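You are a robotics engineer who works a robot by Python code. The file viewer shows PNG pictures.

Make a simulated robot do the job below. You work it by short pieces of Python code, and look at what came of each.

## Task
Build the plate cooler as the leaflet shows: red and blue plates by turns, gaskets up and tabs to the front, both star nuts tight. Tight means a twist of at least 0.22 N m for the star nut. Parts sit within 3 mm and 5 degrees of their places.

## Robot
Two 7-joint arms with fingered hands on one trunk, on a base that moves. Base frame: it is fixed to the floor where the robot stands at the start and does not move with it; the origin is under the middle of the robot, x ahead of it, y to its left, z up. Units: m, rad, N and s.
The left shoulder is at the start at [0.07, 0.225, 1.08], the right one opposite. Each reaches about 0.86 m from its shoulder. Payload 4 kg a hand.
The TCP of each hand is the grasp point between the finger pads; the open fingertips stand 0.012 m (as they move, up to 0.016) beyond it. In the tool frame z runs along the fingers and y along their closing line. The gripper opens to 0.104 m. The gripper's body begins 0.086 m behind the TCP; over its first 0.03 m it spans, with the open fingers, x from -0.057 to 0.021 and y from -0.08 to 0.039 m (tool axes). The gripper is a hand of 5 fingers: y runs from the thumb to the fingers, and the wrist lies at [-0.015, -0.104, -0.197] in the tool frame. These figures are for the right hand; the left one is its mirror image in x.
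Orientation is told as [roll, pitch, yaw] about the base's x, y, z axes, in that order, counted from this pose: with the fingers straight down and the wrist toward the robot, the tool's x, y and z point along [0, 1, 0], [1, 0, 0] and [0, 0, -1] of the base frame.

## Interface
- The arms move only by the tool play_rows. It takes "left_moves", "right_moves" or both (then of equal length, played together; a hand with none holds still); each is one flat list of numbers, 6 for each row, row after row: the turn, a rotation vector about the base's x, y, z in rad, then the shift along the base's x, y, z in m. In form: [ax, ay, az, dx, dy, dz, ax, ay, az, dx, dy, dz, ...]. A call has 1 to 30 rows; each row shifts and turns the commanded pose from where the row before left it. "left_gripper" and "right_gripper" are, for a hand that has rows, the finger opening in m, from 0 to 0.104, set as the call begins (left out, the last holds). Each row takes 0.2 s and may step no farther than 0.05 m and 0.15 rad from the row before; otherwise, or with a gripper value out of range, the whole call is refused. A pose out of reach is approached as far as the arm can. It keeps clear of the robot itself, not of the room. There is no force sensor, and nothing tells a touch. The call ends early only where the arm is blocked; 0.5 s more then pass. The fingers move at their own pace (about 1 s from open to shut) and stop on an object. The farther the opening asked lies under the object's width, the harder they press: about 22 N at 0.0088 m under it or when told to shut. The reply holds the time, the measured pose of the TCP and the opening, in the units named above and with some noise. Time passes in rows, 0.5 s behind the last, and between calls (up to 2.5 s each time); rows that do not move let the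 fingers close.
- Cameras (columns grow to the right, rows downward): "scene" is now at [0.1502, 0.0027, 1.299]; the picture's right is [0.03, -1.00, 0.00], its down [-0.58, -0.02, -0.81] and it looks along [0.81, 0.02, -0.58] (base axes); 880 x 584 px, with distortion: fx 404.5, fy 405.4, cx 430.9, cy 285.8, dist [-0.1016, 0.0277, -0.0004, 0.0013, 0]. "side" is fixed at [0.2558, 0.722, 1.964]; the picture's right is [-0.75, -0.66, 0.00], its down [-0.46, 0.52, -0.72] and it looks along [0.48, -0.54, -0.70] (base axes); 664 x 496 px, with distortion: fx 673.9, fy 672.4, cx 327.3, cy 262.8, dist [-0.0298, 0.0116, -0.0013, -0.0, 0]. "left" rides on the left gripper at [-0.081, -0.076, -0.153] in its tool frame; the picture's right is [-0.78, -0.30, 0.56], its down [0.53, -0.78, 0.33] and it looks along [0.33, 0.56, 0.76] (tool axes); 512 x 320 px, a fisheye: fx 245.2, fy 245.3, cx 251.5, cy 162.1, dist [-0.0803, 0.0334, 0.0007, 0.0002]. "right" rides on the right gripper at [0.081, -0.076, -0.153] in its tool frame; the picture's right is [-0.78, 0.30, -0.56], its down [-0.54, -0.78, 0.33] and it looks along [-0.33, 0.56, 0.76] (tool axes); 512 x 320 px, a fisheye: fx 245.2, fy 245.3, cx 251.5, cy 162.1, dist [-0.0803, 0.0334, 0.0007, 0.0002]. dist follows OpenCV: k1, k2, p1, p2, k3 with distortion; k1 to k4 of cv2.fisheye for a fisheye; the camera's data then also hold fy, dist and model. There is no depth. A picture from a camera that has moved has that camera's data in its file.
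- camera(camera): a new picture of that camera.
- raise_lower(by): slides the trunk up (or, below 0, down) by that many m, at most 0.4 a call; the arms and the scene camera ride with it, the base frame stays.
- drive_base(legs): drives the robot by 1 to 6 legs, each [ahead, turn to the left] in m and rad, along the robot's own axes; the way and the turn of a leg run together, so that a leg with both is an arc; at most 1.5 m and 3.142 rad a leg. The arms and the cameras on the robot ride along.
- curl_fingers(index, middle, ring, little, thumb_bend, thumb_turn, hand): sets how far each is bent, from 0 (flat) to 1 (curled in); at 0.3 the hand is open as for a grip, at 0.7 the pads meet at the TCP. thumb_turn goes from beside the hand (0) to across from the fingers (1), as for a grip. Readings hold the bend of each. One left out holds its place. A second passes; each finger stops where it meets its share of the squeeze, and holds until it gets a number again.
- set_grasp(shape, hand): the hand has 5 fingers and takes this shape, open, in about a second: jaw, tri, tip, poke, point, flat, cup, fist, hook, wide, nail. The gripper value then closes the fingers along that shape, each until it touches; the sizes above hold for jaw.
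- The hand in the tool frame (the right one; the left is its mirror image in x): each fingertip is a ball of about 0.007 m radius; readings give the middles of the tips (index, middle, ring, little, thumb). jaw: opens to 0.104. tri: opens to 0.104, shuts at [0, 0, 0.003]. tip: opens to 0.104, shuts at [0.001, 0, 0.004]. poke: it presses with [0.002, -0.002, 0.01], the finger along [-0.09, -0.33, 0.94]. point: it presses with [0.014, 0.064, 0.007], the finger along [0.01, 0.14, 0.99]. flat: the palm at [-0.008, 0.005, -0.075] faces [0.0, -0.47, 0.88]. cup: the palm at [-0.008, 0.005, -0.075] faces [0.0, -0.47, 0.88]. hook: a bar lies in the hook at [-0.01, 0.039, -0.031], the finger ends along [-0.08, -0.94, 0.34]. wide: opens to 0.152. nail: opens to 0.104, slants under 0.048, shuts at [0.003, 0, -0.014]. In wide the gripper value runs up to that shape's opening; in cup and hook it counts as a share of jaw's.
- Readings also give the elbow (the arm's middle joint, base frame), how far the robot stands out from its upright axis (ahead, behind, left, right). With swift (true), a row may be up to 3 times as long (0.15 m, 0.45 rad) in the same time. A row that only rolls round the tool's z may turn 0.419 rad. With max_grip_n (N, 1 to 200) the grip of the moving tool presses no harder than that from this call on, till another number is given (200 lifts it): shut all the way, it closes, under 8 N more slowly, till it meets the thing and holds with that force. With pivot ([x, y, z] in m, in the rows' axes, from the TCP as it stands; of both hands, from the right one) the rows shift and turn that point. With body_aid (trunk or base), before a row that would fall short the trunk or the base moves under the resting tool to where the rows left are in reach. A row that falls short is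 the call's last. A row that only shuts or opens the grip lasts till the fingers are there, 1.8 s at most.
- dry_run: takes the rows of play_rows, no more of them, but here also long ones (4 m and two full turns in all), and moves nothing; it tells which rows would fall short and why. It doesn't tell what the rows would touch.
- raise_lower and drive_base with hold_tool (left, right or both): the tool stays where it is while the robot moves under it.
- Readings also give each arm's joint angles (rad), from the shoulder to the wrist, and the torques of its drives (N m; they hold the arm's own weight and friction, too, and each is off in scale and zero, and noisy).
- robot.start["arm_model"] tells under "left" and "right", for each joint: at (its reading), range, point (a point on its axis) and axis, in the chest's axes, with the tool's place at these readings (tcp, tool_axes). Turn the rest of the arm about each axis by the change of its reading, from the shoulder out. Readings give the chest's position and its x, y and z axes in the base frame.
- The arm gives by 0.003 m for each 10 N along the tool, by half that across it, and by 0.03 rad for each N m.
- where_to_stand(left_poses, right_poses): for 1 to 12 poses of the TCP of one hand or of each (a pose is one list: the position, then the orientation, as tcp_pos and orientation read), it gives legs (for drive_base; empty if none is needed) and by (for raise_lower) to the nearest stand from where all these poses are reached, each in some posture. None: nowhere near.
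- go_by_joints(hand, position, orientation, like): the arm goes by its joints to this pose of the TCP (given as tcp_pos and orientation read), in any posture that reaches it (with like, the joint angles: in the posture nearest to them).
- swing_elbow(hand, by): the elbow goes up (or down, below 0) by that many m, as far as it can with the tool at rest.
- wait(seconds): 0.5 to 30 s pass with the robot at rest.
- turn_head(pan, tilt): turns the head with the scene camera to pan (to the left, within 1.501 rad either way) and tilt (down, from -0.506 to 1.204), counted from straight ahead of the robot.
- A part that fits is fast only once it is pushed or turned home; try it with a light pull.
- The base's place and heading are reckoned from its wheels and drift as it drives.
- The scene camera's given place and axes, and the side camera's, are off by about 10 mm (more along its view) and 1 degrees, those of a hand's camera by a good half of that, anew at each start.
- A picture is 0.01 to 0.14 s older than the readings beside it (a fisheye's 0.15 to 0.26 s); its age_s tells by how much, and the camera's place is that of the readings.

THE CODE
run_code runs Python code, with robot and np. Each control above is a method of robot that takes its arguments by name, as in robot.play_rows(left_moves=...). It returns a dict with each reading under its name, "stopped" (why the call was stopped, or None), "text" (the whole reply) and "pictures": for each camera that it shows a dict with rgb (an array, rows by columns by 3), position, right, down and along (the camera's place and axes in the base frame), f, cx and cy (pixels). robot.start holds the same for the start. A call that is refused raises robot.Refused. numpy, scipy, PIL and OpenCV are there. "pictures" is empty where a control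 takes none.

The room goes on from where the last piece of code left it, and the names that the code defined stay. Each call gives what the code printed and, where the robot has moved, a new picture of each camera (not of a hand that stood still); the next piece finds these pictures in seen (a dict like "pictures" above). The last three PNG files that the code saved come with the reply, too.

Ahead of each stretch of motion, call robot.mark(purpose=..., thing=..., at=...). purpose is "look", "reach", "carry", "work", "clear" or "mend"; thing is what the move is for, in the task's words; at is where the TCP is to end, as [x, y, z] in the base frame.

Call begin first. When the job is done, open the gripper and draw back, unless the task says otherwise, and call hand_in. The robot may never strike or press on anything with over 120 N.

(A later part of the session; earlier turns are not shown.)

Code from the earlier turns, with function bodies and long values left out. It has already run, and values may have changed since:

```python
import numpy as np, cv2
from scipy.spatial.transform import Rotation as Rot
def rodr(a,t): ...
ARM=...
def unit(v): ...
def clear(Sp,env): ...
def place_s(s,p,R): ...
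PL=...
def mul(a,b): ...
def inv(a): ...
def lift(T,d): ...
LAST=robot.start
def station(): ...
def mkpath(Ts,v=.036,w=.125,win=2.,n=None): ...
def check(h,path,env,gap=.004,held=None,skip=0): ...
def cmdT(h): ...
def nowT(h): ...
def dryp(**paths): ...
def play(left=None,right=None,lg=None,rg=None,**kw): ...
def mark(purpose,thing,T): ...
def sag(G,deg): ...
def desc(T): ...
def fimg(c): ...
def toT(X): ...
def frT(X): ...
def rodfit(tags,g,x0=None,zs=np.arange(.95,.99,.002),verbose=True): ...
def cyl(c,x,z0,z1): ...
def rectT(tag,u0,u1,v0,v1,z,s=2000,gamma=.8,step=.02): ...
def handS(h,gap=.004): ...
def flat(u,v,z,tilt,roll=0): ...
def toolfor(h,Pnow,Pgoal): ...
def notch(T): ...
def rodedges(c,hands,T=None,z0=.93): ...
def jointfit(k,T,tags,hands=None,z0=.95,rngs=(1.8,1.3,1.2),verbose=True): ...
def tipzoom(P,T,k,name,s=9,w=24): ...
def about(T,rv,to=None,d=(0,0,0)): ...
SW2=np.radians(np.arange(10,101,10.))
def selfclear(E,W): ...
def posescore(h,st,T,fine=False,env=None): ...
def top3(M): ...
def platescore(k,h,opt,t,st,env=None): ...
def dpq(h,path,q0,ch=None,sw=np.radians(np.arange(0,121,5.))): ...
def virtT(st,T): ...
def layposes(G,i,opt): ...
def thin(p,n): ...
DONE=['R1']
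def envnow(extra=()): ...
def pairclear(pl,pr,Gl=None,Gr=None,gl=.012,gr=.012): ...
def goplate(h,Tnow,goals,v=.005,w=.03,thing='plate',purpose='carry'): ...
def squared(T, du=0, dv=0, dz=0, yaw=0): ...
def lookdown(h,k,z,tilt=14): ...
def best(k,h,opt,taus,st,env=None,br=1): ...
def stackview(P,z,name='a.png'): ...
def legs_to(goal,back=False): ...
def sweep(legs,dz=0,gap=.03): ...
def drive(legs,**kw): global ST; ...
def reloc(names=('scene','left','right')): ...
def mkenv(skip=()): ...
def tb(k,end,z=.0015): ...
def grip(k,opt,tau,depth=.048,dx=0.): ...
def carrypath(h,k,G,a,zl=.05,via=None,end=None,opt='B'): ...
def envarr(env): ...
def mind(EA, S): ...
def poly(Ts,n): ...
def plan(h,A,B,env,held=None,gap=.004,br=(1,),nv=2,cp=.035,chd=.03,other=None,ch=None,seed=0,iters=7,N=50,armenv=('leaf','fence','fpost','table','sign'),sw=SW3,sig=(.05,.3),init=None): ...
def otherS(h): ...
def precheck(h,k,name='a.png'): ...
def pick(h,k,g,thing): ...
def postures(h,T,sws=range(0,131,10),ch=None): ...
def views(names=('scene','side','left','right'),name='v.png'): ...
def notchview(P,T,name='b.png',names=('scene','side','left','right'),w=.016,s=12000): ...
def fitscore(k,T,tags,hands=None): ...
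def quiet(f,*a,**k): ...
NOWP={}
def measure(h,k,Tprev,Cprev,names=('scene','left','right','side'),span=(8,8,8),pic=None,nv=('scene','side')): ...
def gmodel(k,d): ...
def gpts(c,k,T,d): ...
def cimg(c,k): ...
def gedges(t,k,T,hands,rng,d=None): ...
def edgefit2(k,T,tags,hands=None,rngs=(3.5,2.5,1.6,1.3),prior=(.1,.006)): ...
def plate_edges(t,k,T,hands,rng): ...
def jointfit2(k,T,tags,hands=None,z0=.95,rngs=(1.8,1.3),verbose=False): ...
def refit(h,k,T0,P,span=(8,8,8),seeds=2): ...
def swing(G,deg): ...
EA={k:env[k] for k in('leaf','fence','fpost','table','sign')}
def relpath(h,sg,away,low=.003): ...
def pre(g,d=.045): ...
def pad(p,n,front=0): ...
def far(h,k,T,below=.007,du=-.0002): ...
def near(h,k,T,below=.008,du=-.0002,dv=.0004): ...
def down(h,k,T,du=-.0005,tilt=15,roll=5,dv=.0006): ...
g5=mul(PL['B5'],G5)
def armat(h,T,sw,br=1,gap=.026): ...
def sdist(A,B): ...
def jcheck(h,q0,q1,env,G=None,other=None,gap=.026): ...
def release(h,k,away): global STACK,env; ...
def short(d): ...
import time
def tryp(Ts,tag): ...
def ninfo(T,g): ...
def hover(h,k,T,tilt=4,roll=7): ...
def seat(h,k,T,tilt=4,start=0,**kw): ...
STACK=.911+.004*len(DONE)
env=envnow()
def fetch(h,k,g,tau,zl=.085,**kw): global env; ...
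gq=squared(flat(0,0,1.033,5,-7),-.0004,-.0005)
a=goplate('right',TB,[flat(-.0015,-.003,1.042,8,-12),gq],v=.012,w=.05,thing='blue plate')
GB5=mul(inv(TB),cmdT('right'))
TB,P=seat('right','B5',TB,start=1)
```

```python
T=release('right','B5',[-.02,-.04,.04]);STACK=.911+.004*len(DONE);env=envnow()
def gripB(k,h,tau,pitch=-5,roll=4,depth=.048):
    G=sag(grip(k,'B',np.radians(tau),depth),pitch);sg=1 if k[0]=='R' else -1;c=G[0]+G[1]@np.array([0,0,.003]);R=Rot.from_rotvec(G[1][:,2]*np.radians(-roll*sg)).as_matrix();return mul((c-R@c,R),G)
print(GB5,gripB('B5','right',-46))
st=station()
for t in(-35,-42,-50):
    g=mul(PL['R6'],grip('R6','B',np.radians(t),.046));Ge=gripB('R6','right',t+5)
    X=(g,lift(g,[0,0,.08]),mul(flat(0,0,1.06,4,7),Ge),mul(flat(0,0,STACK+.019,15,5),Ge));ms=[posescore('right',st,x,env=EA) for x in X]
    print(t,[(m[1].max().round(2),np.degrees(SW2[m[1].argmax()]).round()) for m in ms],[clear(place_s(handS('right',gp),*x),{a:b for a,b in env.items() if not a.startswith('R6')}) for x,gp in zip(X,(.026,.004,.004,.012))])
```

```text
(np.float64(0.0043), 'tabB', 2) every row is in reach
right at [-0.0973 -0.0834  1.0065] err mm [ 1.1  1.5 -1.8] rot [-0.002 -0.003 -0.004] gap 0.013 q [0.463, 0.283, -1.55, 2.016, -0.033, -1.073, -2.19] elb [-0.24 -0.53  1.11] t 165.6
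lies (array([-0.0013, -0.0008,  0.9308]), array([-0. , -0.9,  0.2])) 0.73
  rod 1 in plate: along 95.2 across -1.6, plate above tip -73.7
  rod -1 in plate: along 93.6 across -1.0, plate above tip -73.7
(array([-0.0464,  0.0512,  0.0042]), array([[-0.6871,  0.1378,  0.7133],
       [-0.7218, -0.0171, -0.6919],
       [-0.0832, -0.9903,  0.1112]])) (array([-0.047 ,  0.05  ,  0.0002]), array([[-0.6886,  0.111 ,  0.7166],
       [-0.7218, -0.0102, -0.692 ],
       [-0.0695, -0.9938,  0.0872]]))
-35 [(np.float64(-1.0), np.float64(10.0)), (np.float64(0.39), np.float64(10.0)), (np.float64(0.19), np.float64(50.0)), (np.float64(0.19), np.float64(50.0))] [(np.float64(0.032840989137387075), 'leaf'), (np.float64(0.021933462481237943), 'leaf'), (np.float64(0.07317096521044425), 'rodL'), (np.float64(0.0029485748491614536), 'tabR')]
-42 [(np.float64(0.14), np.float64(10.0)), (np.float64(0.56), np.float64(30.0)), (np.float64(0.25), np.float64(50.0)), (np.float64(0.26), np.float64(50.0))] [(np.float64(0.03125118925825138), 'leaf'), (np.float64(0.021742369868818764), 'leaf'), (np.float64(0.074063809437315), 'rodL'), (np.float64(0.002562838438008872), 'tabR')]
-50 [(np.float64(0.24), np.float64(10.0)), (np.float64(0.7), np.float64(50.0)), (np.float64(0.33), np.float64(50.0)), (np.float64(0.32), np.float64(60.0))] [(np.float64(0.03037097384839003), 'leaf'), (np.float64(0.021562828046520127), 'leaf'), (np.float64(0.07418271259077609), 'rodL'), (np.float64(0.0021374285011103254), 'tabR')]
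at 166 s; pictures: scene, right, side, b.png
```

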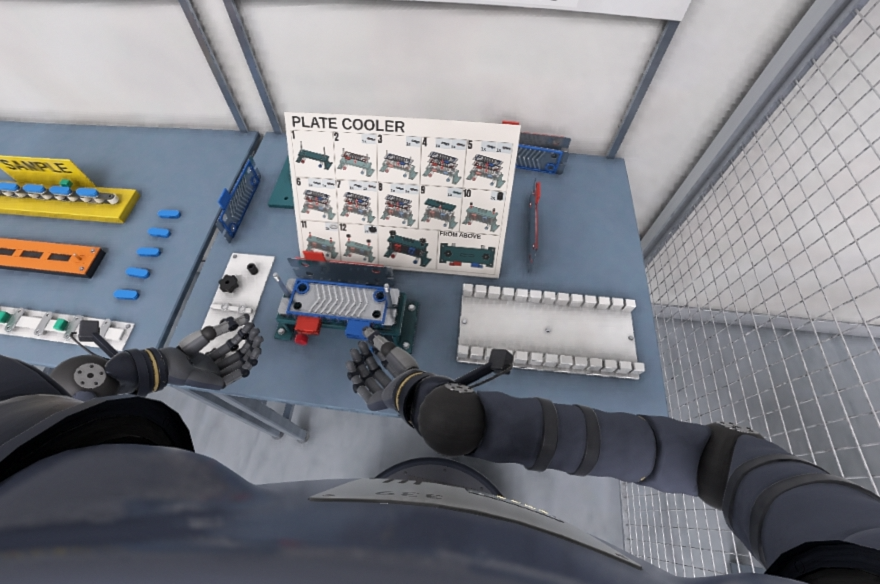

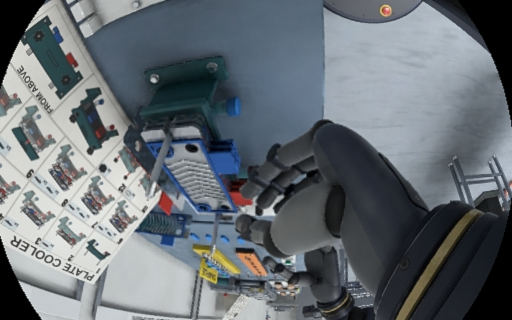

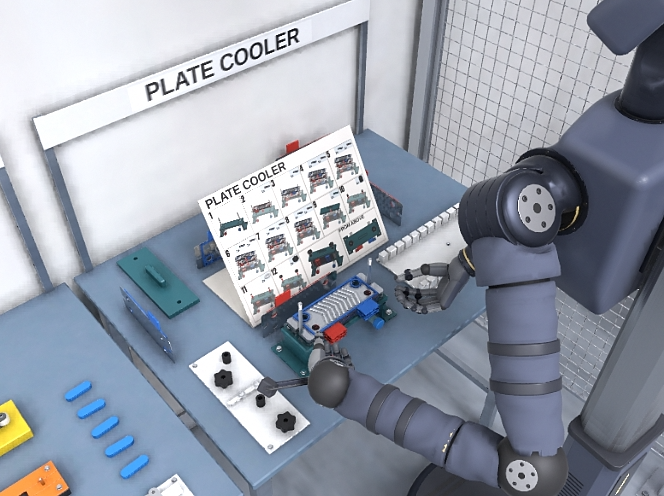

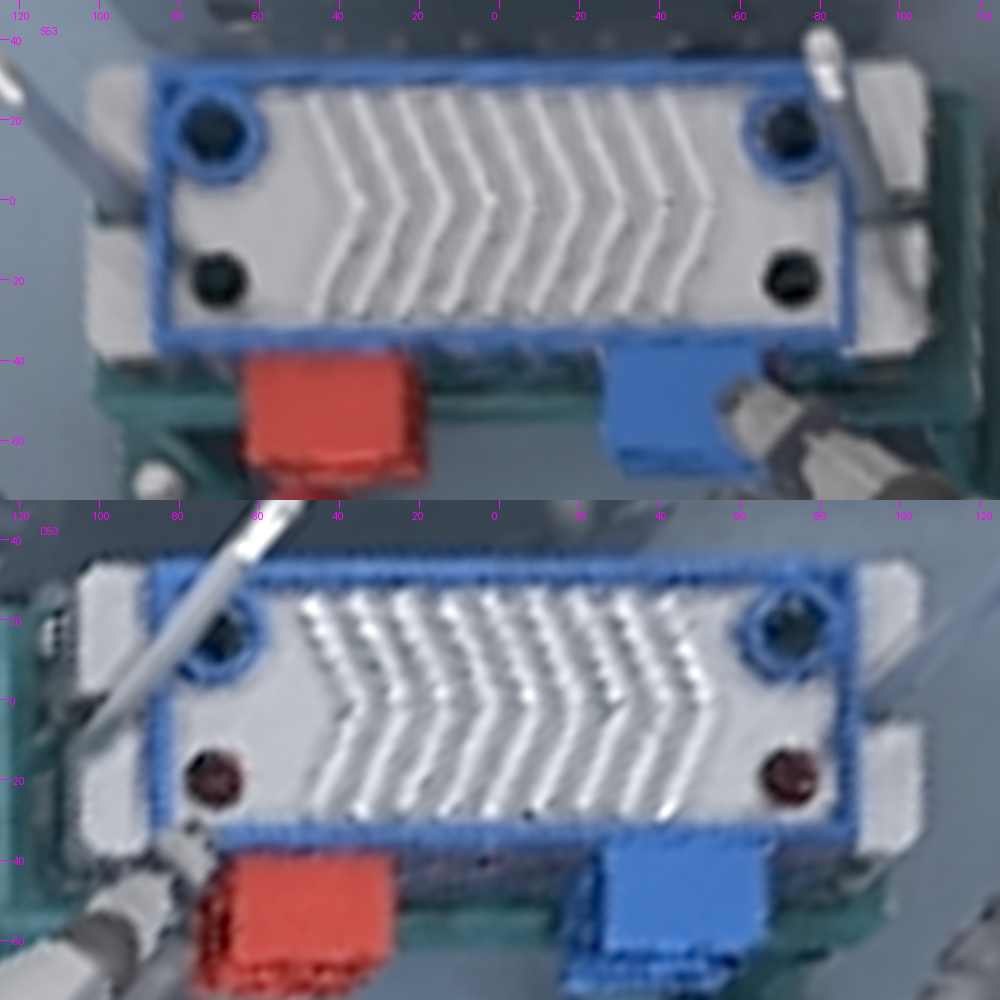

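```python
def approach(h,k,g,d0=.08,d1=.04,off=(0,0,0),**kw):
    o='left' if h=='right' else 'right'
    Ts=plan(h,cmdT(h),lift(pre(g,d0),off),env,gap=.026,other=otherS(o),chd=.04,**kw);p=mkpath(Ts+[pre(g,d1)],v=[.04]*(len(Ts)-1)+[.022])
    c=check(h,p,env,.026)[0];d=dryp(**{h:thin(p,29)+[g,lift(g,[0,0,.08])]});print(len(p),c,d);assert c[0]>.008 and d.startswith('every')
    mark('reach',('red' if k[0]=='R' else 'blue')+' plate',g);play(**{h:p,h[0]+'g':.026});return precheck(h,k)
g6=mul(PL['R6'],grip('R6','B',np.radians(-48),.047))
P=approach('right','R6',g6,off=(0,-.015,.01))
```

```text
plan rows 16 hand 0.041 plate None other 0.154 joint 0.36
22 (np.float64(0.0153), 'R6t', 21) every row is in reach
right at [ 0.2636 -0.3555  0.958 ] err mm [-0.2 -0.4  0.2] rot [ 0.003  0.003 -0.003] gap 0.0268 q [0.827, 0.386, -1.077, 0.976, 1.651, -0.449, -1.944] elb [-0.15 -0.56  1.19] t 170.0
R54 19 [ 0.0002 -0.0003  0.0028 -0.0017 -0.0033 -0.0006]
S54 49 [-0.0006 -0.0008 -0.0011  0.0002 -0.0006 -0.0002]
at 170 s; pictures: scene, right, side, a.png
```

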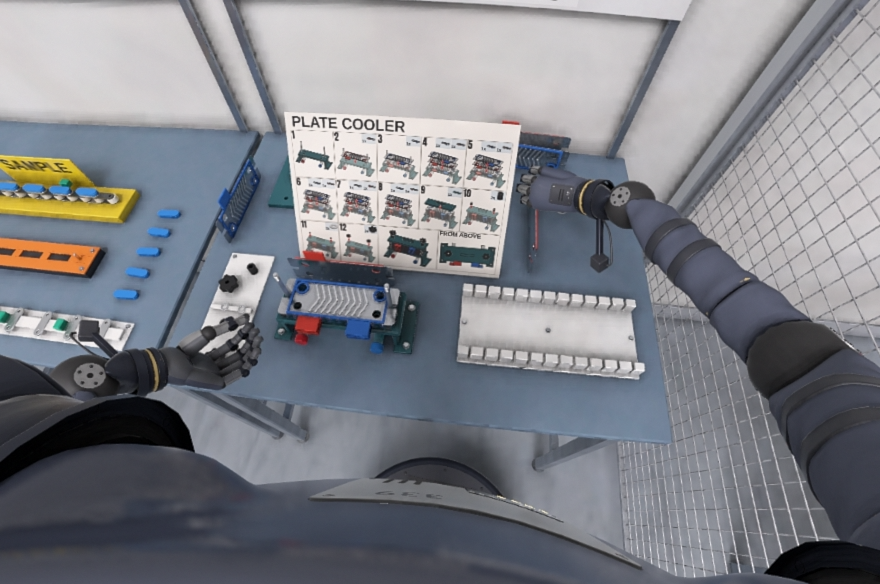

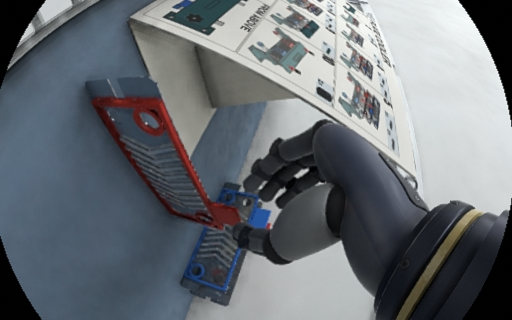

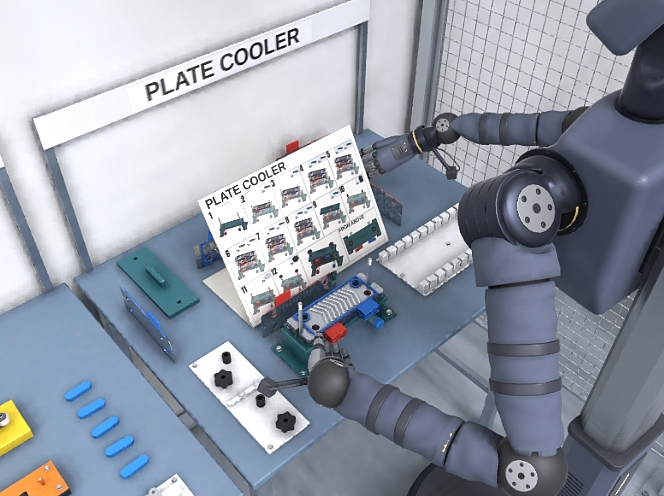

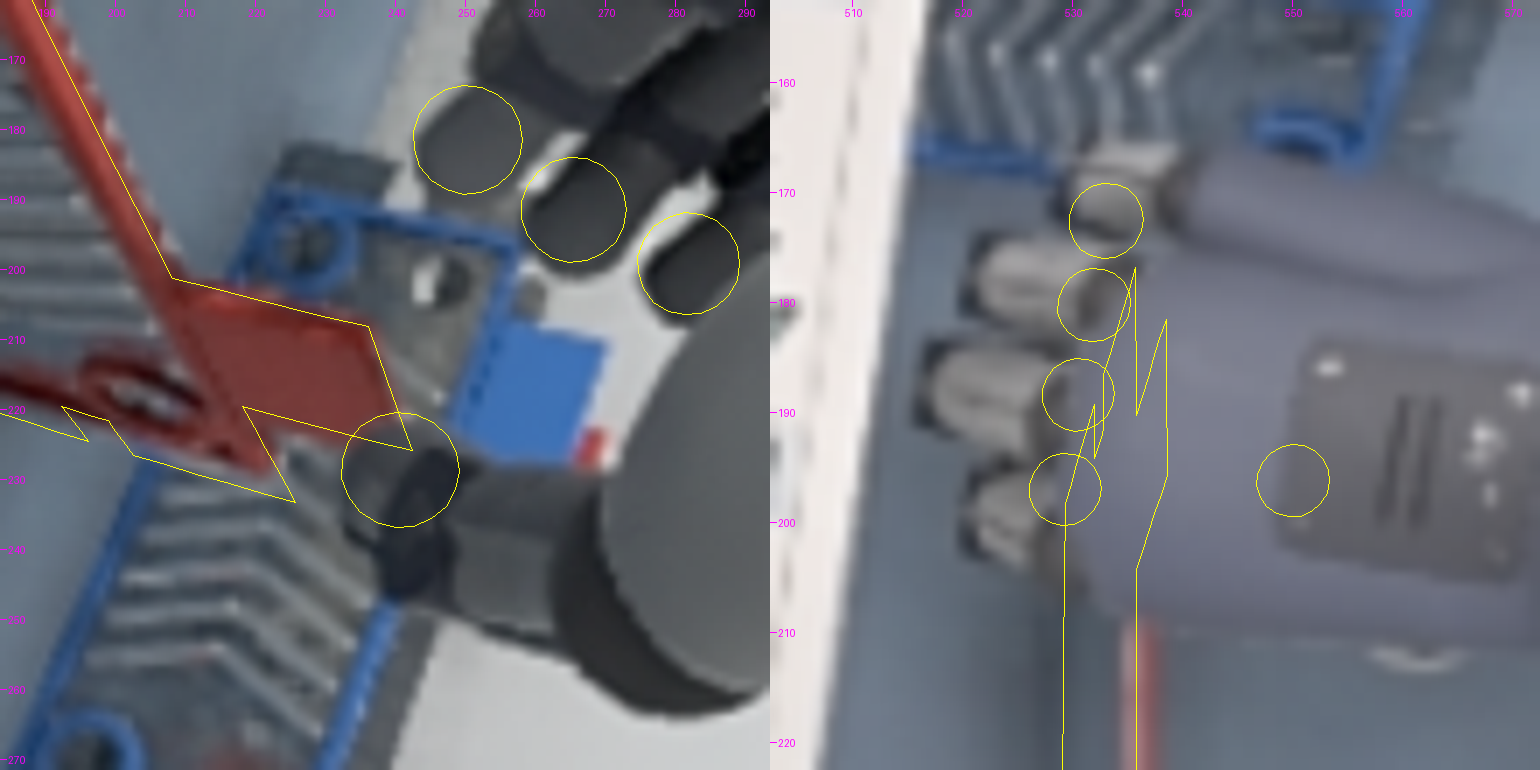

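```python
def droop(G,deg):
    c=G[0]+G[1]@np.array([0,0,.003]);d=-c.copy();d[2]=0;ax=unit(np.cross([0,0,1.],d));R=rodr(ax,np.radians(-deg));return mul((c-R@c,R),G)
def fetch(h,k,g,tau,sw=(0,7,15),dr=(0,7,16),up=(0,0,.085),zh=1.07,opt='B',go=True,**kw):
    global env
    sg=1 if k[0]=='R' else -1;name=('red' if sg>0 else 'blue')+' plate';env=envnow([k]);o='left' if h=='right' else 'right'
    Gs=lambda s,d:droop(grip(k,opt,np.radians(tau+s*sg),.047),d);Gm=Gs(sw[1],dr[1])
    hv=mul(flat(0,0,zh,4,5*sg),Gm);Ts=plan(h,lift(g,up),hv,env,held=Gs(sw[1],dr[1]/2),other=otherS(o),cp=.05,**kw);pc=mkpath([g]+Ts,v=[.017]+[.036]*(len(Ts)-1))
    n=len(pc);c=[check(h,pc,env,.004,Gs(s,0),skip=5) for s in(sw[0],sw[2])]+[check(h,pc,env,.004,Gs(s,dr[2]),skip=n//2) for s in(sw[0],sw[2])]
    d=dryp(**{h:[cmdT(h)]+thin(pc,27)+[mul(flat(0,0,z,t,6*sg),Gm) for z,t in((1.0,4),(STACK+.019,15))]});print(n,c[0][0],[x[1] for x in c],d)
    assert d.startswith('every') and min(min(x[1][0],x[0][0]) for x in c)>.012
    pick(h,k,g,name);mark('carry',name,hv);play(**{h:pc});NOWP[h]=nowT(h)[0]-cmdT(h)[0]
    return measure(h,k,flat(0,0,zh,4,5*sg),hv,span=(20,20,24),pic='a.png',nv=None)
G_=grip('R6','B',np.radians(-48),.047);X=mul(mul(flat(0,0,1,0,0),G_),inv(droop(G_,10)));print('droop test',desc(X))
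TR,P=fetch('right','R6',g6,-48,sw=(0,5,14),dr=(0,6,18),up=(-.01,-.015,.085),zh=1.08)
```

```text
droop test (array([-0.0008,  0.0007,  0.9887]), array([ 6.9,  7.2, -0. ]))
plan rows 24 hand 0.030 plate 0.058 other 0.102 joint 0.29
33 (np.float64(0.0302), 'leaf', 7) [(np.float64(0.0548), 'rack', 6), (np.float64(0.0375), 'table', 6), (np.float64(0.0308), 'rodR', 32), (np.float64(0.0391), 'rodR', 32)] every row is in reach
right at [ 0.2936 -0.3531  0.9306] err mm [ 0.2  2.6 -0.4] rot [ 0.001  0.004 -0.002] gap 0.0268 q [0.853, 0.194, -0.909, 0.602, 1.813, -0.546, -2.339] elb [-0.13 -0.51  1.19] t 171.1
right at [ 0.2926 -0.3537  0.9307] err mm [-0.9  2.  -0.3] rot [ 0.001  0.003 -0.002] gap 0.0 q [0.853, 0.195, -0.913, 0.607, 1.81, -0.543, -2.332] elb [-0.13 -0.51  1.19] t 173.3
[[0.0071, 0.0059, 0.0051], [-0.0115, 0.0046, 0.0039], [-0.0275, -0.0018, 0.0003], [-0.0432, 0.0025, -0.0127], [0.0019, -0.0075, 0.0017]]
right at [-0.0508  0.0439  1.0887] err mm [-1.8  1.4  1. ] rot [-0.001 -0.003 -0.002] gap 0.0 q [0.871, -0.173, -1.766, 1.726, 0.01, -1.248, -1.894] elb [-0.13 -0.38  1.18] t 181.4
scores [(0.64, 1.0771), (0.64, 1.0771), (0.64, 1.0771)]
joint [('S55', '92:0.04', '299:0.13', '0:0.00'), ('L55', '96:0.08', '60:0.15', '24:0.22'), ('R55', '42:0.10', '306:0.18', '18:0.12'), ('D55', '0:0.00', '264:0.09', '27:0.15')]
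plate (array([-0.0004,  0.0004,  1.0769]), array([13. , -2. , -0.4])) moved in hand [-0.4  0.4 -3.1] [ 8.  -6.  -1.1]
  rod 1 in plate: along 96.4 across -0.2, plate above tip 94.1
  rod -1 in plate: along 97.3 across -0.7, plate above tip 50.5
at 181 s; pictures: scene, right, side, a.png
```

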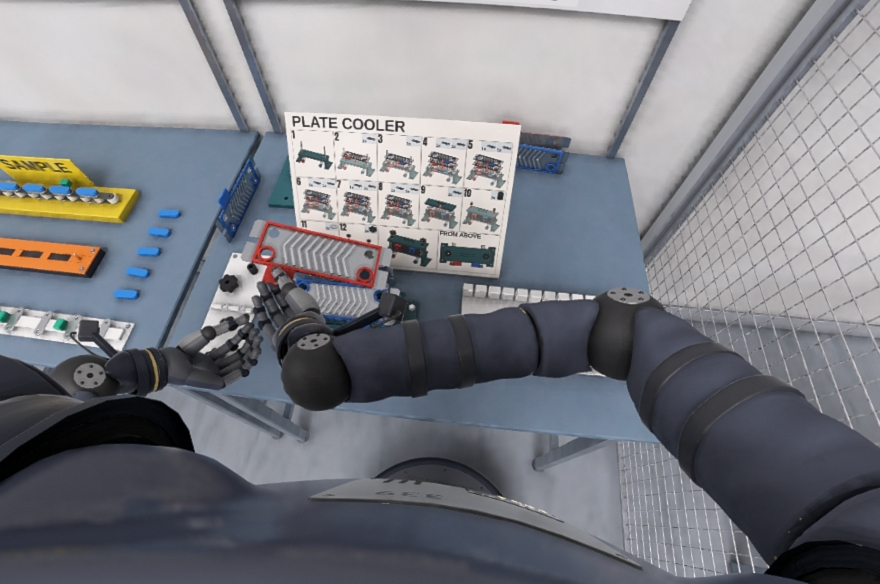

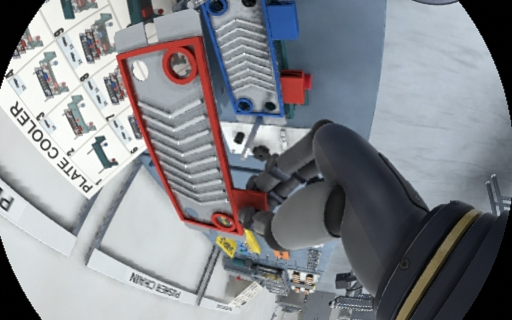

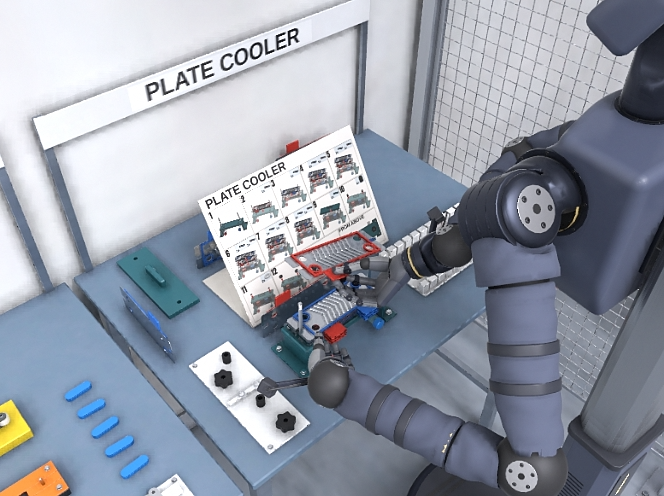

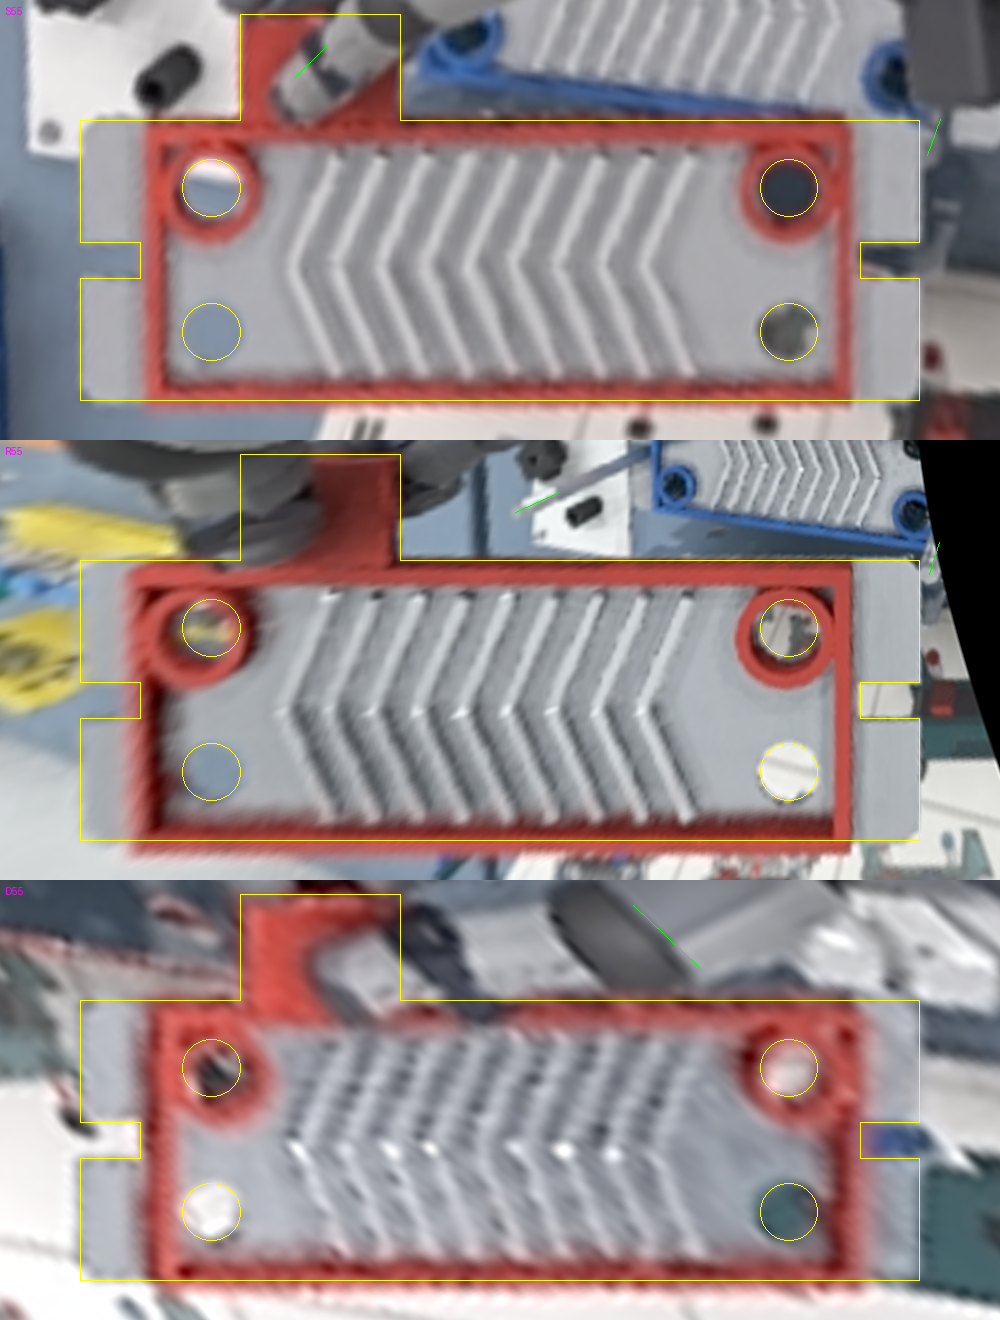

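```python
LH=place_s(handS('left',.012),*nowT('left'))
for z,t,r in((1.02,4,7),(.985,4,7),(STACK+.019,15,5)):
    X=toolfor('right',TR,flat(0,0,z,t,r));print(z,sdist(place_s(handS('right',.012),*X),LH),sdist(place_s(handS('right',.012),*lift(X,[-.028,0,0])),LH),clear(place_s(handS('right',.004),*X),env),dryp(right=[cmdT('right'),X]))
```

```text
1.02 0.04167022356733294 0.03477416809933097 (np.float64(0.058847481513757134), 'rodL') every row is in reach
0.985 0.03134360213562852 0.02250672718786896 (np.float64(0.02954347506060423), 'tabR') every row is in reach
0.9540000000000001 0.03326093626131071 0.02574525314201182 (np.float64(0.010498182831848122), 'tabR') every row is in reach
at 181 s; pictures: scene, side
```

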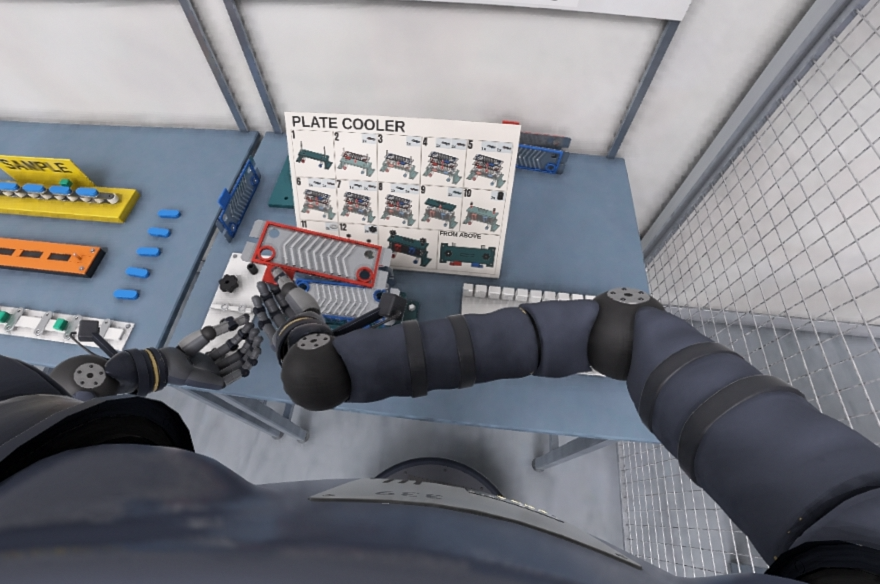

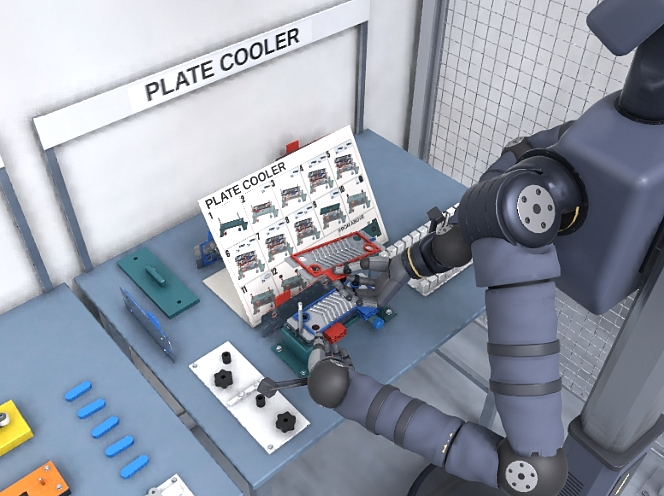

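```python
TR,P=seat('right','R6',TR,tilt=3)
```

```text
6 rows (np.float64(0.0616), 'tabR', 6) every row is in reach
right at [-0.0483  0.0449  1.0298] err mm [ 0.5  2.2 -0.9] rot [ 0.002 -0.003 -0.003] gap 0.0 q [0.635, -0.161, -1.613, 1.599, 0.003, -1.194, -2.187] elb [-0.18 -0.38  1.13] t 183.0
scores [(0.63, 1.0255), (0.63, 1.0255), (0.62, 1.0255)]
joint [('S56', '94:0.05', '274:0.13', '0:0.00'), ('L56', '82:0.10', '74:0.19', '21:0.19'), ('R56', '40:0.10', '307:0.19', '0:0.00'), ('D56', '0:0.00', '277:0.12', '21:0.08')]
plate (array([ 0.0017, -0.0025,  1.0241]), array([ 4.1, -0.3, -1.8])) moved in hand [-0.2 -3.7  5.9] [-3.  -3.2 -2.1]
  rod 1 in plate: along 97.0 across 4.8, plate above tip 26.5
  rod -1 in plate: along 92.2 across -1.1, plate above tip 13.0
6 rows (np.float64(0.0425), 'tabR', 6) every row is in reach
right at [-0.0531  0.0451  1.0111] err mm [-0.7  0.9  0.5] rot [ 0.006  0.002 -0.001] gap 0.0 q [0.627, -0.143, -1.635, 1.569, 0.003, -1.121, -2.19] elb [-0.18 -0.39  1.13] t 184.6
scores [(0.57, 1.0055), (0.57, 1.0056), (0.57, 1.0056)]
joint [('S57', '96:0.04', '282:0.12', '0:0.00'), ('L57', '84:0.10', '61:0.02', '17:0.16'), ('R57', '34:0.12', '303:0.00', '0:0.00'), ('D57', '0:0.00', '279:0.11', '14:0.17')]
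plate (array([-0.0012, -0.0007,  1.0061]), array([ 4. , -0.9,  0.2])) moved in hand [0.4 0.1 0.7] [-0.1 -0.6  0.2]
  rod 1 in plate: along 95.3 across -1.6, plate above tip 8.2
  rod -1 in plate: along 93.9 across -0.8, plate above tip -4.9
4 rows (np.float64(0.0268), 'tabR', 4) every row is in reach
right at [-0.0526  0.0461  0.9954] err mm [-1.1  0.8  1. ] rot [ 0.001  0.    -0.   ] gap 0.0 q [0.548, -0.145, -1.593, 1.518, -0.054, -1.08, -2.246] elb [-0.21 -0.38  1.12] t 185.9
scores [(0.6, 0.9899), (0.6, 0.9899), (0.6, 0.9899)]
joint [('S58', '98:0.05', '286:0.13', '2:0.51'), ('L58', '82:0.09', '97:0.08', '15:0.17'), ('R58', '34:0.16', '303:0.00', '0:0.00'), ('D58', '0:0.00', '282:0.10', '12:0.18')]
plate (array([0.0007, 0.0001, 0.9888]), array([3.9, 0.6, 0.3])) moved in hand [ 1.6 -0.  -1.6] [-0.1  1.5  0.4]
  rod 1 in plate: along 94.5 across 0.2, plate above tip -9.2
  rod -1 in plate: along 94.7 across 1.1, plate above tip -22.2
7 rows (np.float64(0.0103), 'tabR', 7) every row is in reach
right at [-0.0514  0.0456  0.9748] err mm [-0.9  0.8  1.5] rot [ 0.002  0.002 -0.001] gap 0.0 q [0.586, -0.141, -1.518, 1.473, 0.272, -1.038, -2.328] elb [-0.2  -0.39  1.13] t 187.7
scores [(0.52, 0.9558), (0.5, 0.956), (0.5, 0.9561)]
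joint [('S59', '96:0.06', '203:0.12', '13:0.21'), ('L59', '98:0.09', '42:0.16', '20:0.19'), ('R59', '12:0.32', '306:0.01', '8:0.12'), ('D59', '0:0.00', '231:0.12', '28:0.18')]
plate (array([-0.0008,  0.001 ,  0.9548]), array([ 4.7, 14.6,  0.6])) moved in hand [-0.3  0.4  0.3] [-0.3 -0.4 -0. ]
  rod 1 in plate: along 93.7 across -0.8, plate above tip -42.1
  rod -1 in plate: along 95.7 across -0.8, plate above tip -57.8
at 188 s; pictures: scene, right, side, b.png
```

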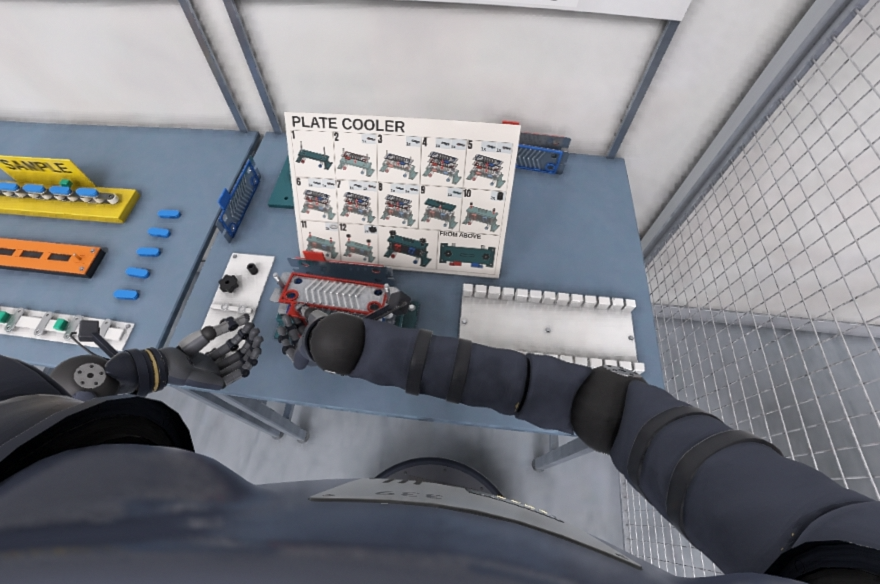

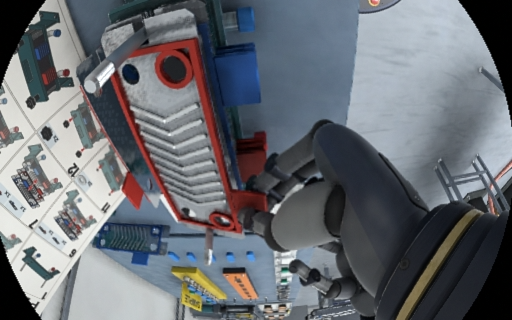

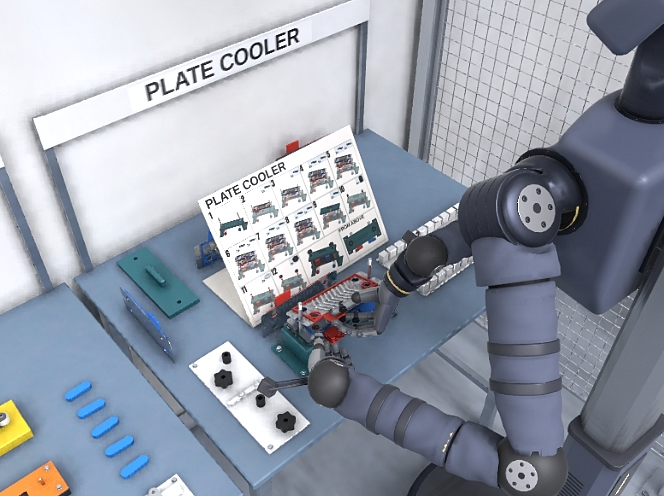

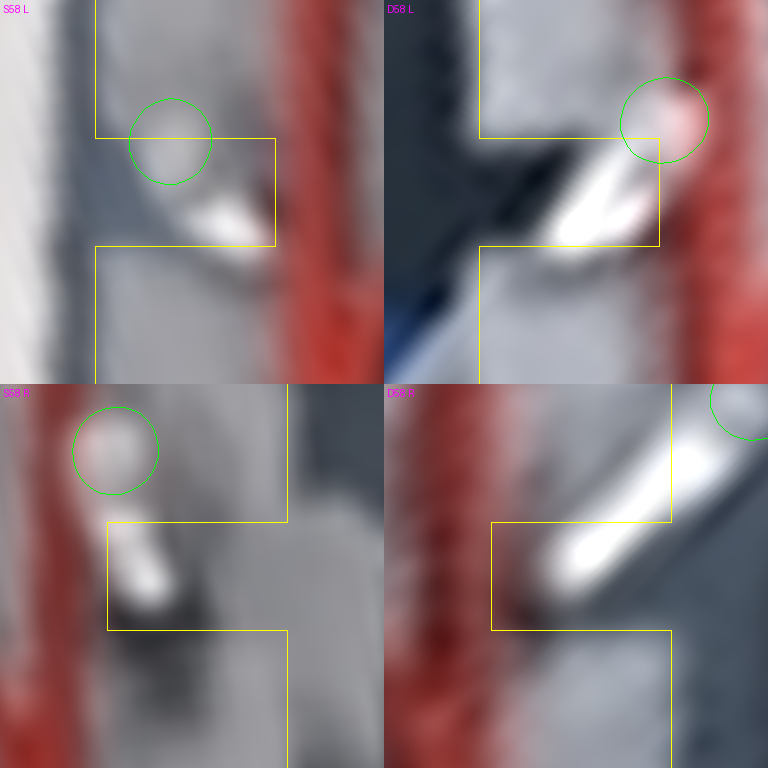

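```python
T=release('right','R6',[-.02,-.045,.04]);STACK=.911+.004*len(DONE);env=envnow()
print({k:(PL[k][0].round(3),np.degrees(np.arctan2(PL[k][1][1,2],PL[k][1][0,2])).round(1)) for k in PL if k not in DONE})
print({k:(b[0].round(3),b[2].round(3)) for k,b in env.items()})
```

```text
(np.float64(0.0041), 'tabR', 4) every row is in reach
right at [-0.0998  0.0014  1.0099] err mm [-1.3  1.6 -0.4] rot [ 0.     0.001 -0.005] gap 0.0136 q [0.548, -0.007, -1.539, 1.808, 0.208, -1.23, -2.258] elb [-0.2  -0.43  1.11] t 190.2
lies (array([-0.0014,  0.0005,  0.935 ]), array([-0.2, -1.2,  0. ])) 0.67
  rod 1 in plate: along 93.9 across -1.4, plate above tip -69.7
  rod -1 in plate: along 94.9 across -1.4, plate above tip -69.1
{'R2': (array([0.089, 0.023, 0.882]), np.float64(0.0)), 'B2': (array([0.254, 0.304, 0.882]), np.float64(-90.0)), 'R5': (array([ 0.5  , -0.341,  0.882]), np.float64(-1.6)), 'B3': (array([0.356, 0.01 , 0.882]), np.float64(-180.0)), 'B6': (array([ 0.456, -0.334,  0.882]), np.float64(175.1))}
{'table': (array([0.175, 0.497, 0.838]), array([0.347, 1.104, 0.009])), 'wall': (array([0.628, 0.   , 1.25 ]), array([0.072, 2.   , 1.25 ])), 'fence': (array([-0.7  , -0.912,  1.25 ]), array([1.3  , 0.088, 1.25 ])), 'sign': (array([ 0.535, -0.125,  1.232]), array([0.015, 0.455, 0.037])), 'postR': (array([ 0.532, -0.57 ,  1.   ]), array([0.018, 0.015, 0.2  ])), 'postL': (array([0.532, 0.37 , 1.   ]), array([0.018, 0.07 , 0.2  ])), 'leaf': (array([ 0.202, -0.082,  0.98 ]), array([0.004, 0.212, 0.152])), 'stand': (array([0.   , 0.   , 0.881]), array([0.04 , 0.115, 0.031])), 'rodL': (array([0.   , 0.095, 0.952]), array([0.004, 0.004, 0.052])), 'rodR': (array([ 0.   , -0.095,  0.952]), array([0.004, 0.004, 0.052])), 'nozL': (array([-0.054,  0.073,  0.867]), array([0.014, 0.011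, 0.013])), 'nozR': (array([-0.054, -0.073,  0.867]), array([0.014, 0.011, 0.013])), 'tray': (array([-0.005,  0.24 ,  0.856]), array([0.135, 0.05 , 0.016])), 'rack': (array([ 0.02 , -0.392,  0.857]), array([0.08 , 0.172, 0.018])), 'pp': (array([0.378, 0.211, 0.86 ]), array([0.115, 0.039, 0.02 ])), 'nbr': (array([0.09, 0.81, 0.88]), array([0.21, 0.39, 0.04])), 'R2': (array([0.089, 0.023, 0.882]), array([0.105, 0.035, 0.002])), 'R2t': (array([0.089, 0.068, 0.93 ]), array([0.02 , 0.013, 0.002])), 'B2': (array([0.254, 0.304, 0.882]), array([0.105, 0.035, 0.002])), 'B2t': (array([0.21 , 0.304, 0.93 ]), array([0.02 , 0.013, 0.002])), 'R5': (array([ 0.5  , -0.341,  0.882]), array([0.105, 0.035, 0.002])), 'R5t': (array([ 0.501, -0.296,  0.93 ]), array([0.02 , 0.013, 0.002])), 'B3': (array([0.356, 0.01 , 0.882]), array([0.105, 0.035, 0.002])), 'B3t': (array([0.356, 0.055, 0.93 ]), array([0.02 , 0.013, 0.002])), 'B6': (array([ 0.456, -0.334,  0.882]), array([0.105, 0.035, 0.002])), 'B6t': (array([ 0.46, -0.29,  0.93]), array([0.02 , 0.013, 0.002])), 'fpost': (array([-0.65 , -0.848,  1.25 ]), array([0.04 , 0.052, 1.25 ])), 'stack': (array([0.  , 0.  , 0.92]), array([0.035, 0.105, 0.02 ])), 'tabR': (array([-0.048,  0.045,  0.925]), array([0.013, 0.02 , 0.014])), 'tabB': (array([-0.048, -0.045,  0.925]), array([0.013, 0.02 , 0.014]))}
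at 190 s; pictures: scene, right, side, b.png
```

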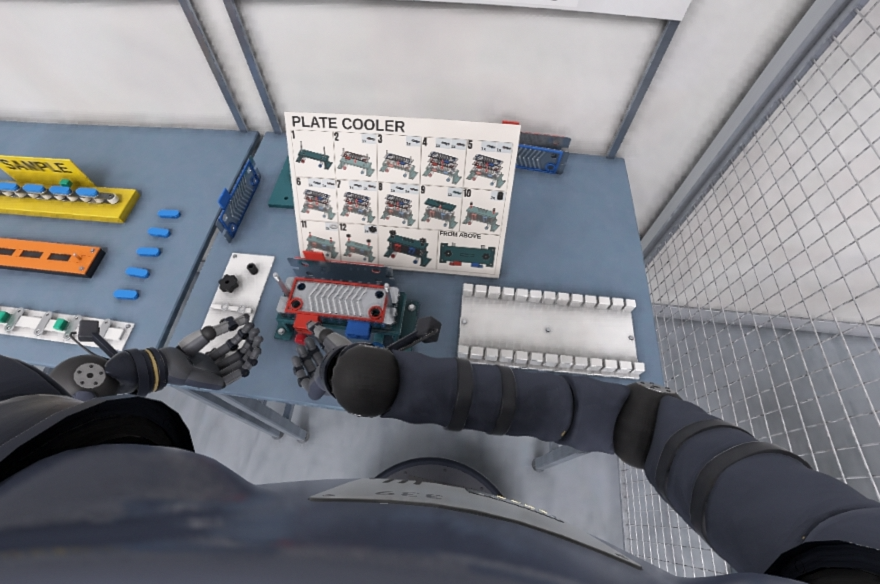

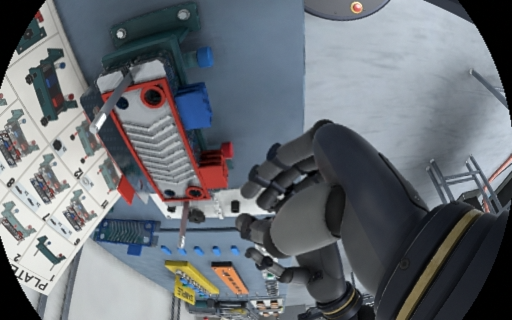

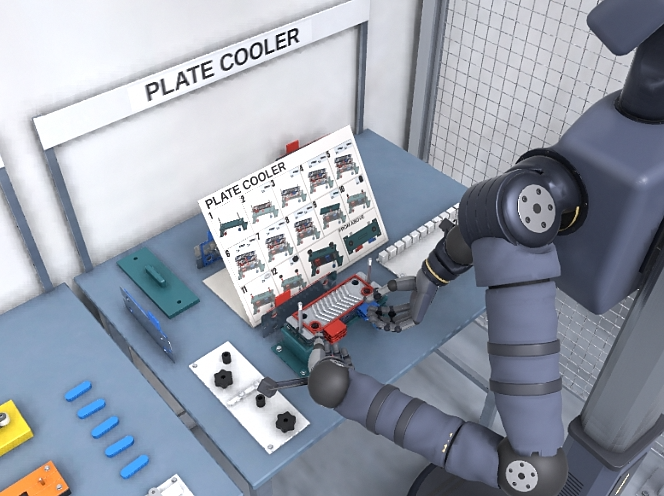

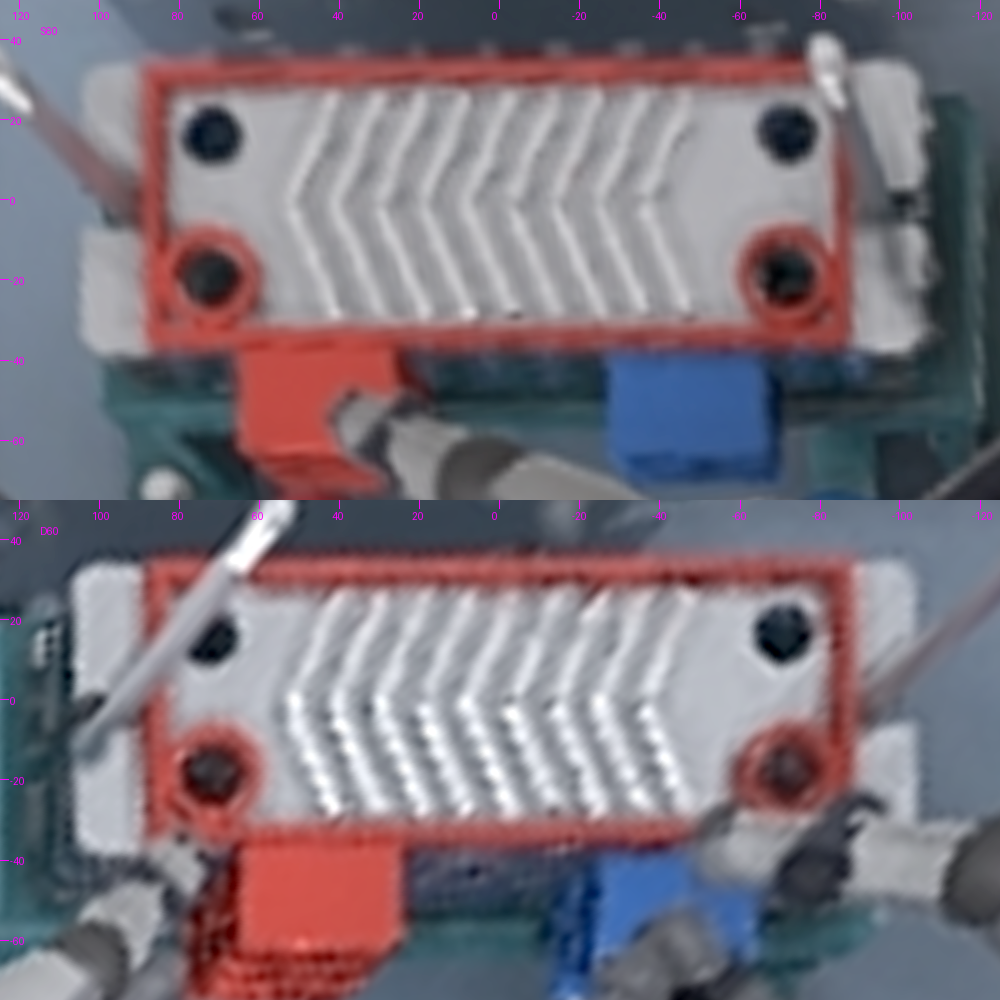

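```python
EB={k:env[k] for k in('leaf','fence','fpost','table','sign','wall','rodL','rodR','postR')}
def gA(k,tau,dr=16): return droop(grip(k,'A',np.radians(tau),.047),dr)
print(desc(mul(mul(flat(0,0,1,0,0),grip('R5','A',0,.047)),inv(sag(grip('R5','A',0,.047),16)))))
for k,opt,ts in(('B6','B',(-20,-10,0,10,20,30)),('R5','A',(-30,-20,-10,0))):
    for t in ts:
        g=mul(PL[k],grip(k,opt,np.radians(t),.047));e={a:b for a,b in env.items() if not a.startswith(k) and not(k=='R5' and a.startswith('B6'))}
        print(k,t,[clear(place_s(handS('right',.024),*x),e) for x in(g,lift(g,[0,0,.05]))],(g[0]+g[1]@ARM['right']['Wt']).round(3))
print(ARM['right']['pt'][1],SW2)
```

```text
(array([-0.002 ,  0.    ,  0.9871]), array([ 0., 16.,  0.]))
B6 -20 [(np.float64(0.00135467378117049), 'R5t'), (np.float64(0.03257153055843496), 'R5t')] [ 0.36  -0.226  1.122]
B6 -10 [(np.float64(0.0014335158137887757), 'R5t'), (np.float64(0.03336627235252046), 'R5t')] [ 0.357 -0.261  1.129]
B6 0 [(np.float64(0.0015281450756523575), 'R5t'), (np.float64(0.03422594764105649), 'R5t')] [ 0.354 -0.296  1.129]
B6 10 [(np.float64(0.001635686304524337), 'R5t'), (np.float64(0.033171100376108154), 'R5t')] [ 0.351 -0.33   1.124]
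B6 20 [(np.float64(0.001752871914583799), 'R5t'), (np.float64(0.03094638446152711), 'R5t')] [ 0.348 -0.363  1.112]
B6 30 [(np.float64(0.001876141280368027), 'R5t'), (np.float64(0.027443985049130502), 'R5t')] [ 0.346 -0.393  1.095]
R5 -30 [(np.float64(0.005679502033046966), 'wall'), (np.float64(0.005679502033046966), 'wall')] [ 0.397 -0.406  1.095]
R5 -20 [(np.float64(0.00550652848369366), 'wall'), (np.float64(0.00550652848369366), 'wall')] [ 0.397 -0.376  1.112]
R5 -10 [(np.float64(0.005330849459221307), 'wall'), (np.float64(0.005330849459221307), 'wall')] [ 0.398 -0.343  1.124]
R5 0 [(np.float64(0.005157802877890314), 'wall'), (np.float64(0.005157802877890314), 'wall')] [ 0.399 -0.308  1.129]
[ 0.0698 -0.225   0.0001] [0.1745 0.3491 0.5236 0.6981 0.8727 1.0472 1.2217 1.3963 1.5708 1.7453]
at 190 s; pictures: none, as the robot has not moved
```

```python
import itertools
def gripP(k,opt,tau,pitch=5,depth=.049,dx=0):
    return sag(grip(k,opt,np.radians(tau),depth,dx),pitch)
X=mul(PL['B6'],gripP('B6','B',0,10));print(X[0]+X[1]@ARM['right']['Wt'])
X=mul(PL['R5'],gripP('R5','A',0,10));print(X[0]+X[1]@ARM['right']['Wt'])
def sc(h,st,Ts,env=None,fine=False):
    M=np.min([posescore(h,st,T,fine,env) for T in Ts],0);return np.sort(M,-1)[:,-2]
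US=(-.5,-.45,-.4,-.35,-.3);VS=(-.27,-.21,-.15,-.08);TH=(0,.25,.5,.75,1.);ZS=(1.25,1.32,1.39,1.44)
STS=list(itertools.product(US,VS,TH,ZS));t0=time.time();RES={}
for t in(-10,0,10,20,30):
    g=mul(PL['B6'],gripP('B6','B',t,3));RES['gB',t]=np.array([sc('right',s,[g],EB) for s in STS])
    r=RES['gB',t];i=np.argsort(-r.max(1))[:3];print('B6 grasp',t,(r.max(1)>.15).sum(),[(STS[j],r[j].round(2).tolist()) for j in i],round(time.time()-t0))
for t in(-30,-20,-10):
    g=mul(PL['R5'],gripP('R5','A',t,6));RES['gR',t]=np.array([sc('right',s,[g],EB) for s in STS])
    r=RES['gR',t];i=np.argsort(-r.max(1))[:3];print('R5 grasp',t,(r.max(1)>.15).sum(),[(STS[j],r[j].round(2).tolist()) for j in i],round(time.time()-t0))
```

```text
[ 0.3211 -0.2927  1.1105]
[ 0.366  -0.3073  1.1105]
B6 grasp -10 0 [((-0.3, -0.27, 1.0, 1.44), [0.12, 0.15]), ((-0.3, -0.21, 1.0, 1.44), [0.09, 0.14]), ((-0.3, -0.27, 1.0, 1.39), [0.13, 0.13])] 2
B6 grasp 0 16 [((-0.3, -0.27, 1.0, 1.39), [0.17, 0.19]), ((-0.3, -0.27, 1.0, 1.44), [0.09, 0.19]), ((-0.3, -0.27, 0.75, 1.44), [0.14, 0.19])] 4
B6 grasp 10 140 [((-0.3, -0.15, 1.0, 1.25), [0.24, 0.24]), ((-0.3, -0.15, 1.0, 1.44), [0.19, 0.24]), ((-0.3, -0.21, 0.5, 1.32), [0.24, 0.24])] 7
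B6 grasp 20 181 [((-0.3, -0.21, 0, 1.25), [0.42, 0.42]), ((-0.3, -0.27, 0, 1.25), [0.42, 0.42]), ((-0.3, -0.15, 0, 1.25), [0.42, 0.42])] 9
B6 grasp 30 170 [((-0.35, -0.27, 0.75, 1.39), [0.52, 0.66]), ((-0.35, -0.27, 0.75, 1.25), [0.62, 0.66]), ((-0.35, -0.27, 0.75, 1.32), [0.52, 0.66])] 12
R5 grasp -30 107 [((-0.3, -0.27, 0.75, 1.25), [0.57, 0.99]), ((-0.3, -0.27, 0.75, 1.32), [0.5, 0.99]), ((-0.3, -0.27, 0.5, 1.25), [0.61, 0.99])] 13
R5 grasp -20 124 [((-0.3, -0.27, 0.75, 1.25), [0.49, 0.78]), ((-0.3, -0.27, 0.75, 1.32), [0.36, 0.78]), ((-0.3, -0.27, 0.5, 1.25), [0.57, 0.78])] 15
R5 grasp -10 125 [((-0.3, -0.27, 0.75, 1.32), [0.34, 0.59]), ((-0.3, -0.27, 0.75, 1.25), [0.48, 0.58]), ((-0.3, -0.27, 0.5, 1.25), [0.52, 0.57])] 17
at 190 s; pictures: none, as the robot has not moved
```

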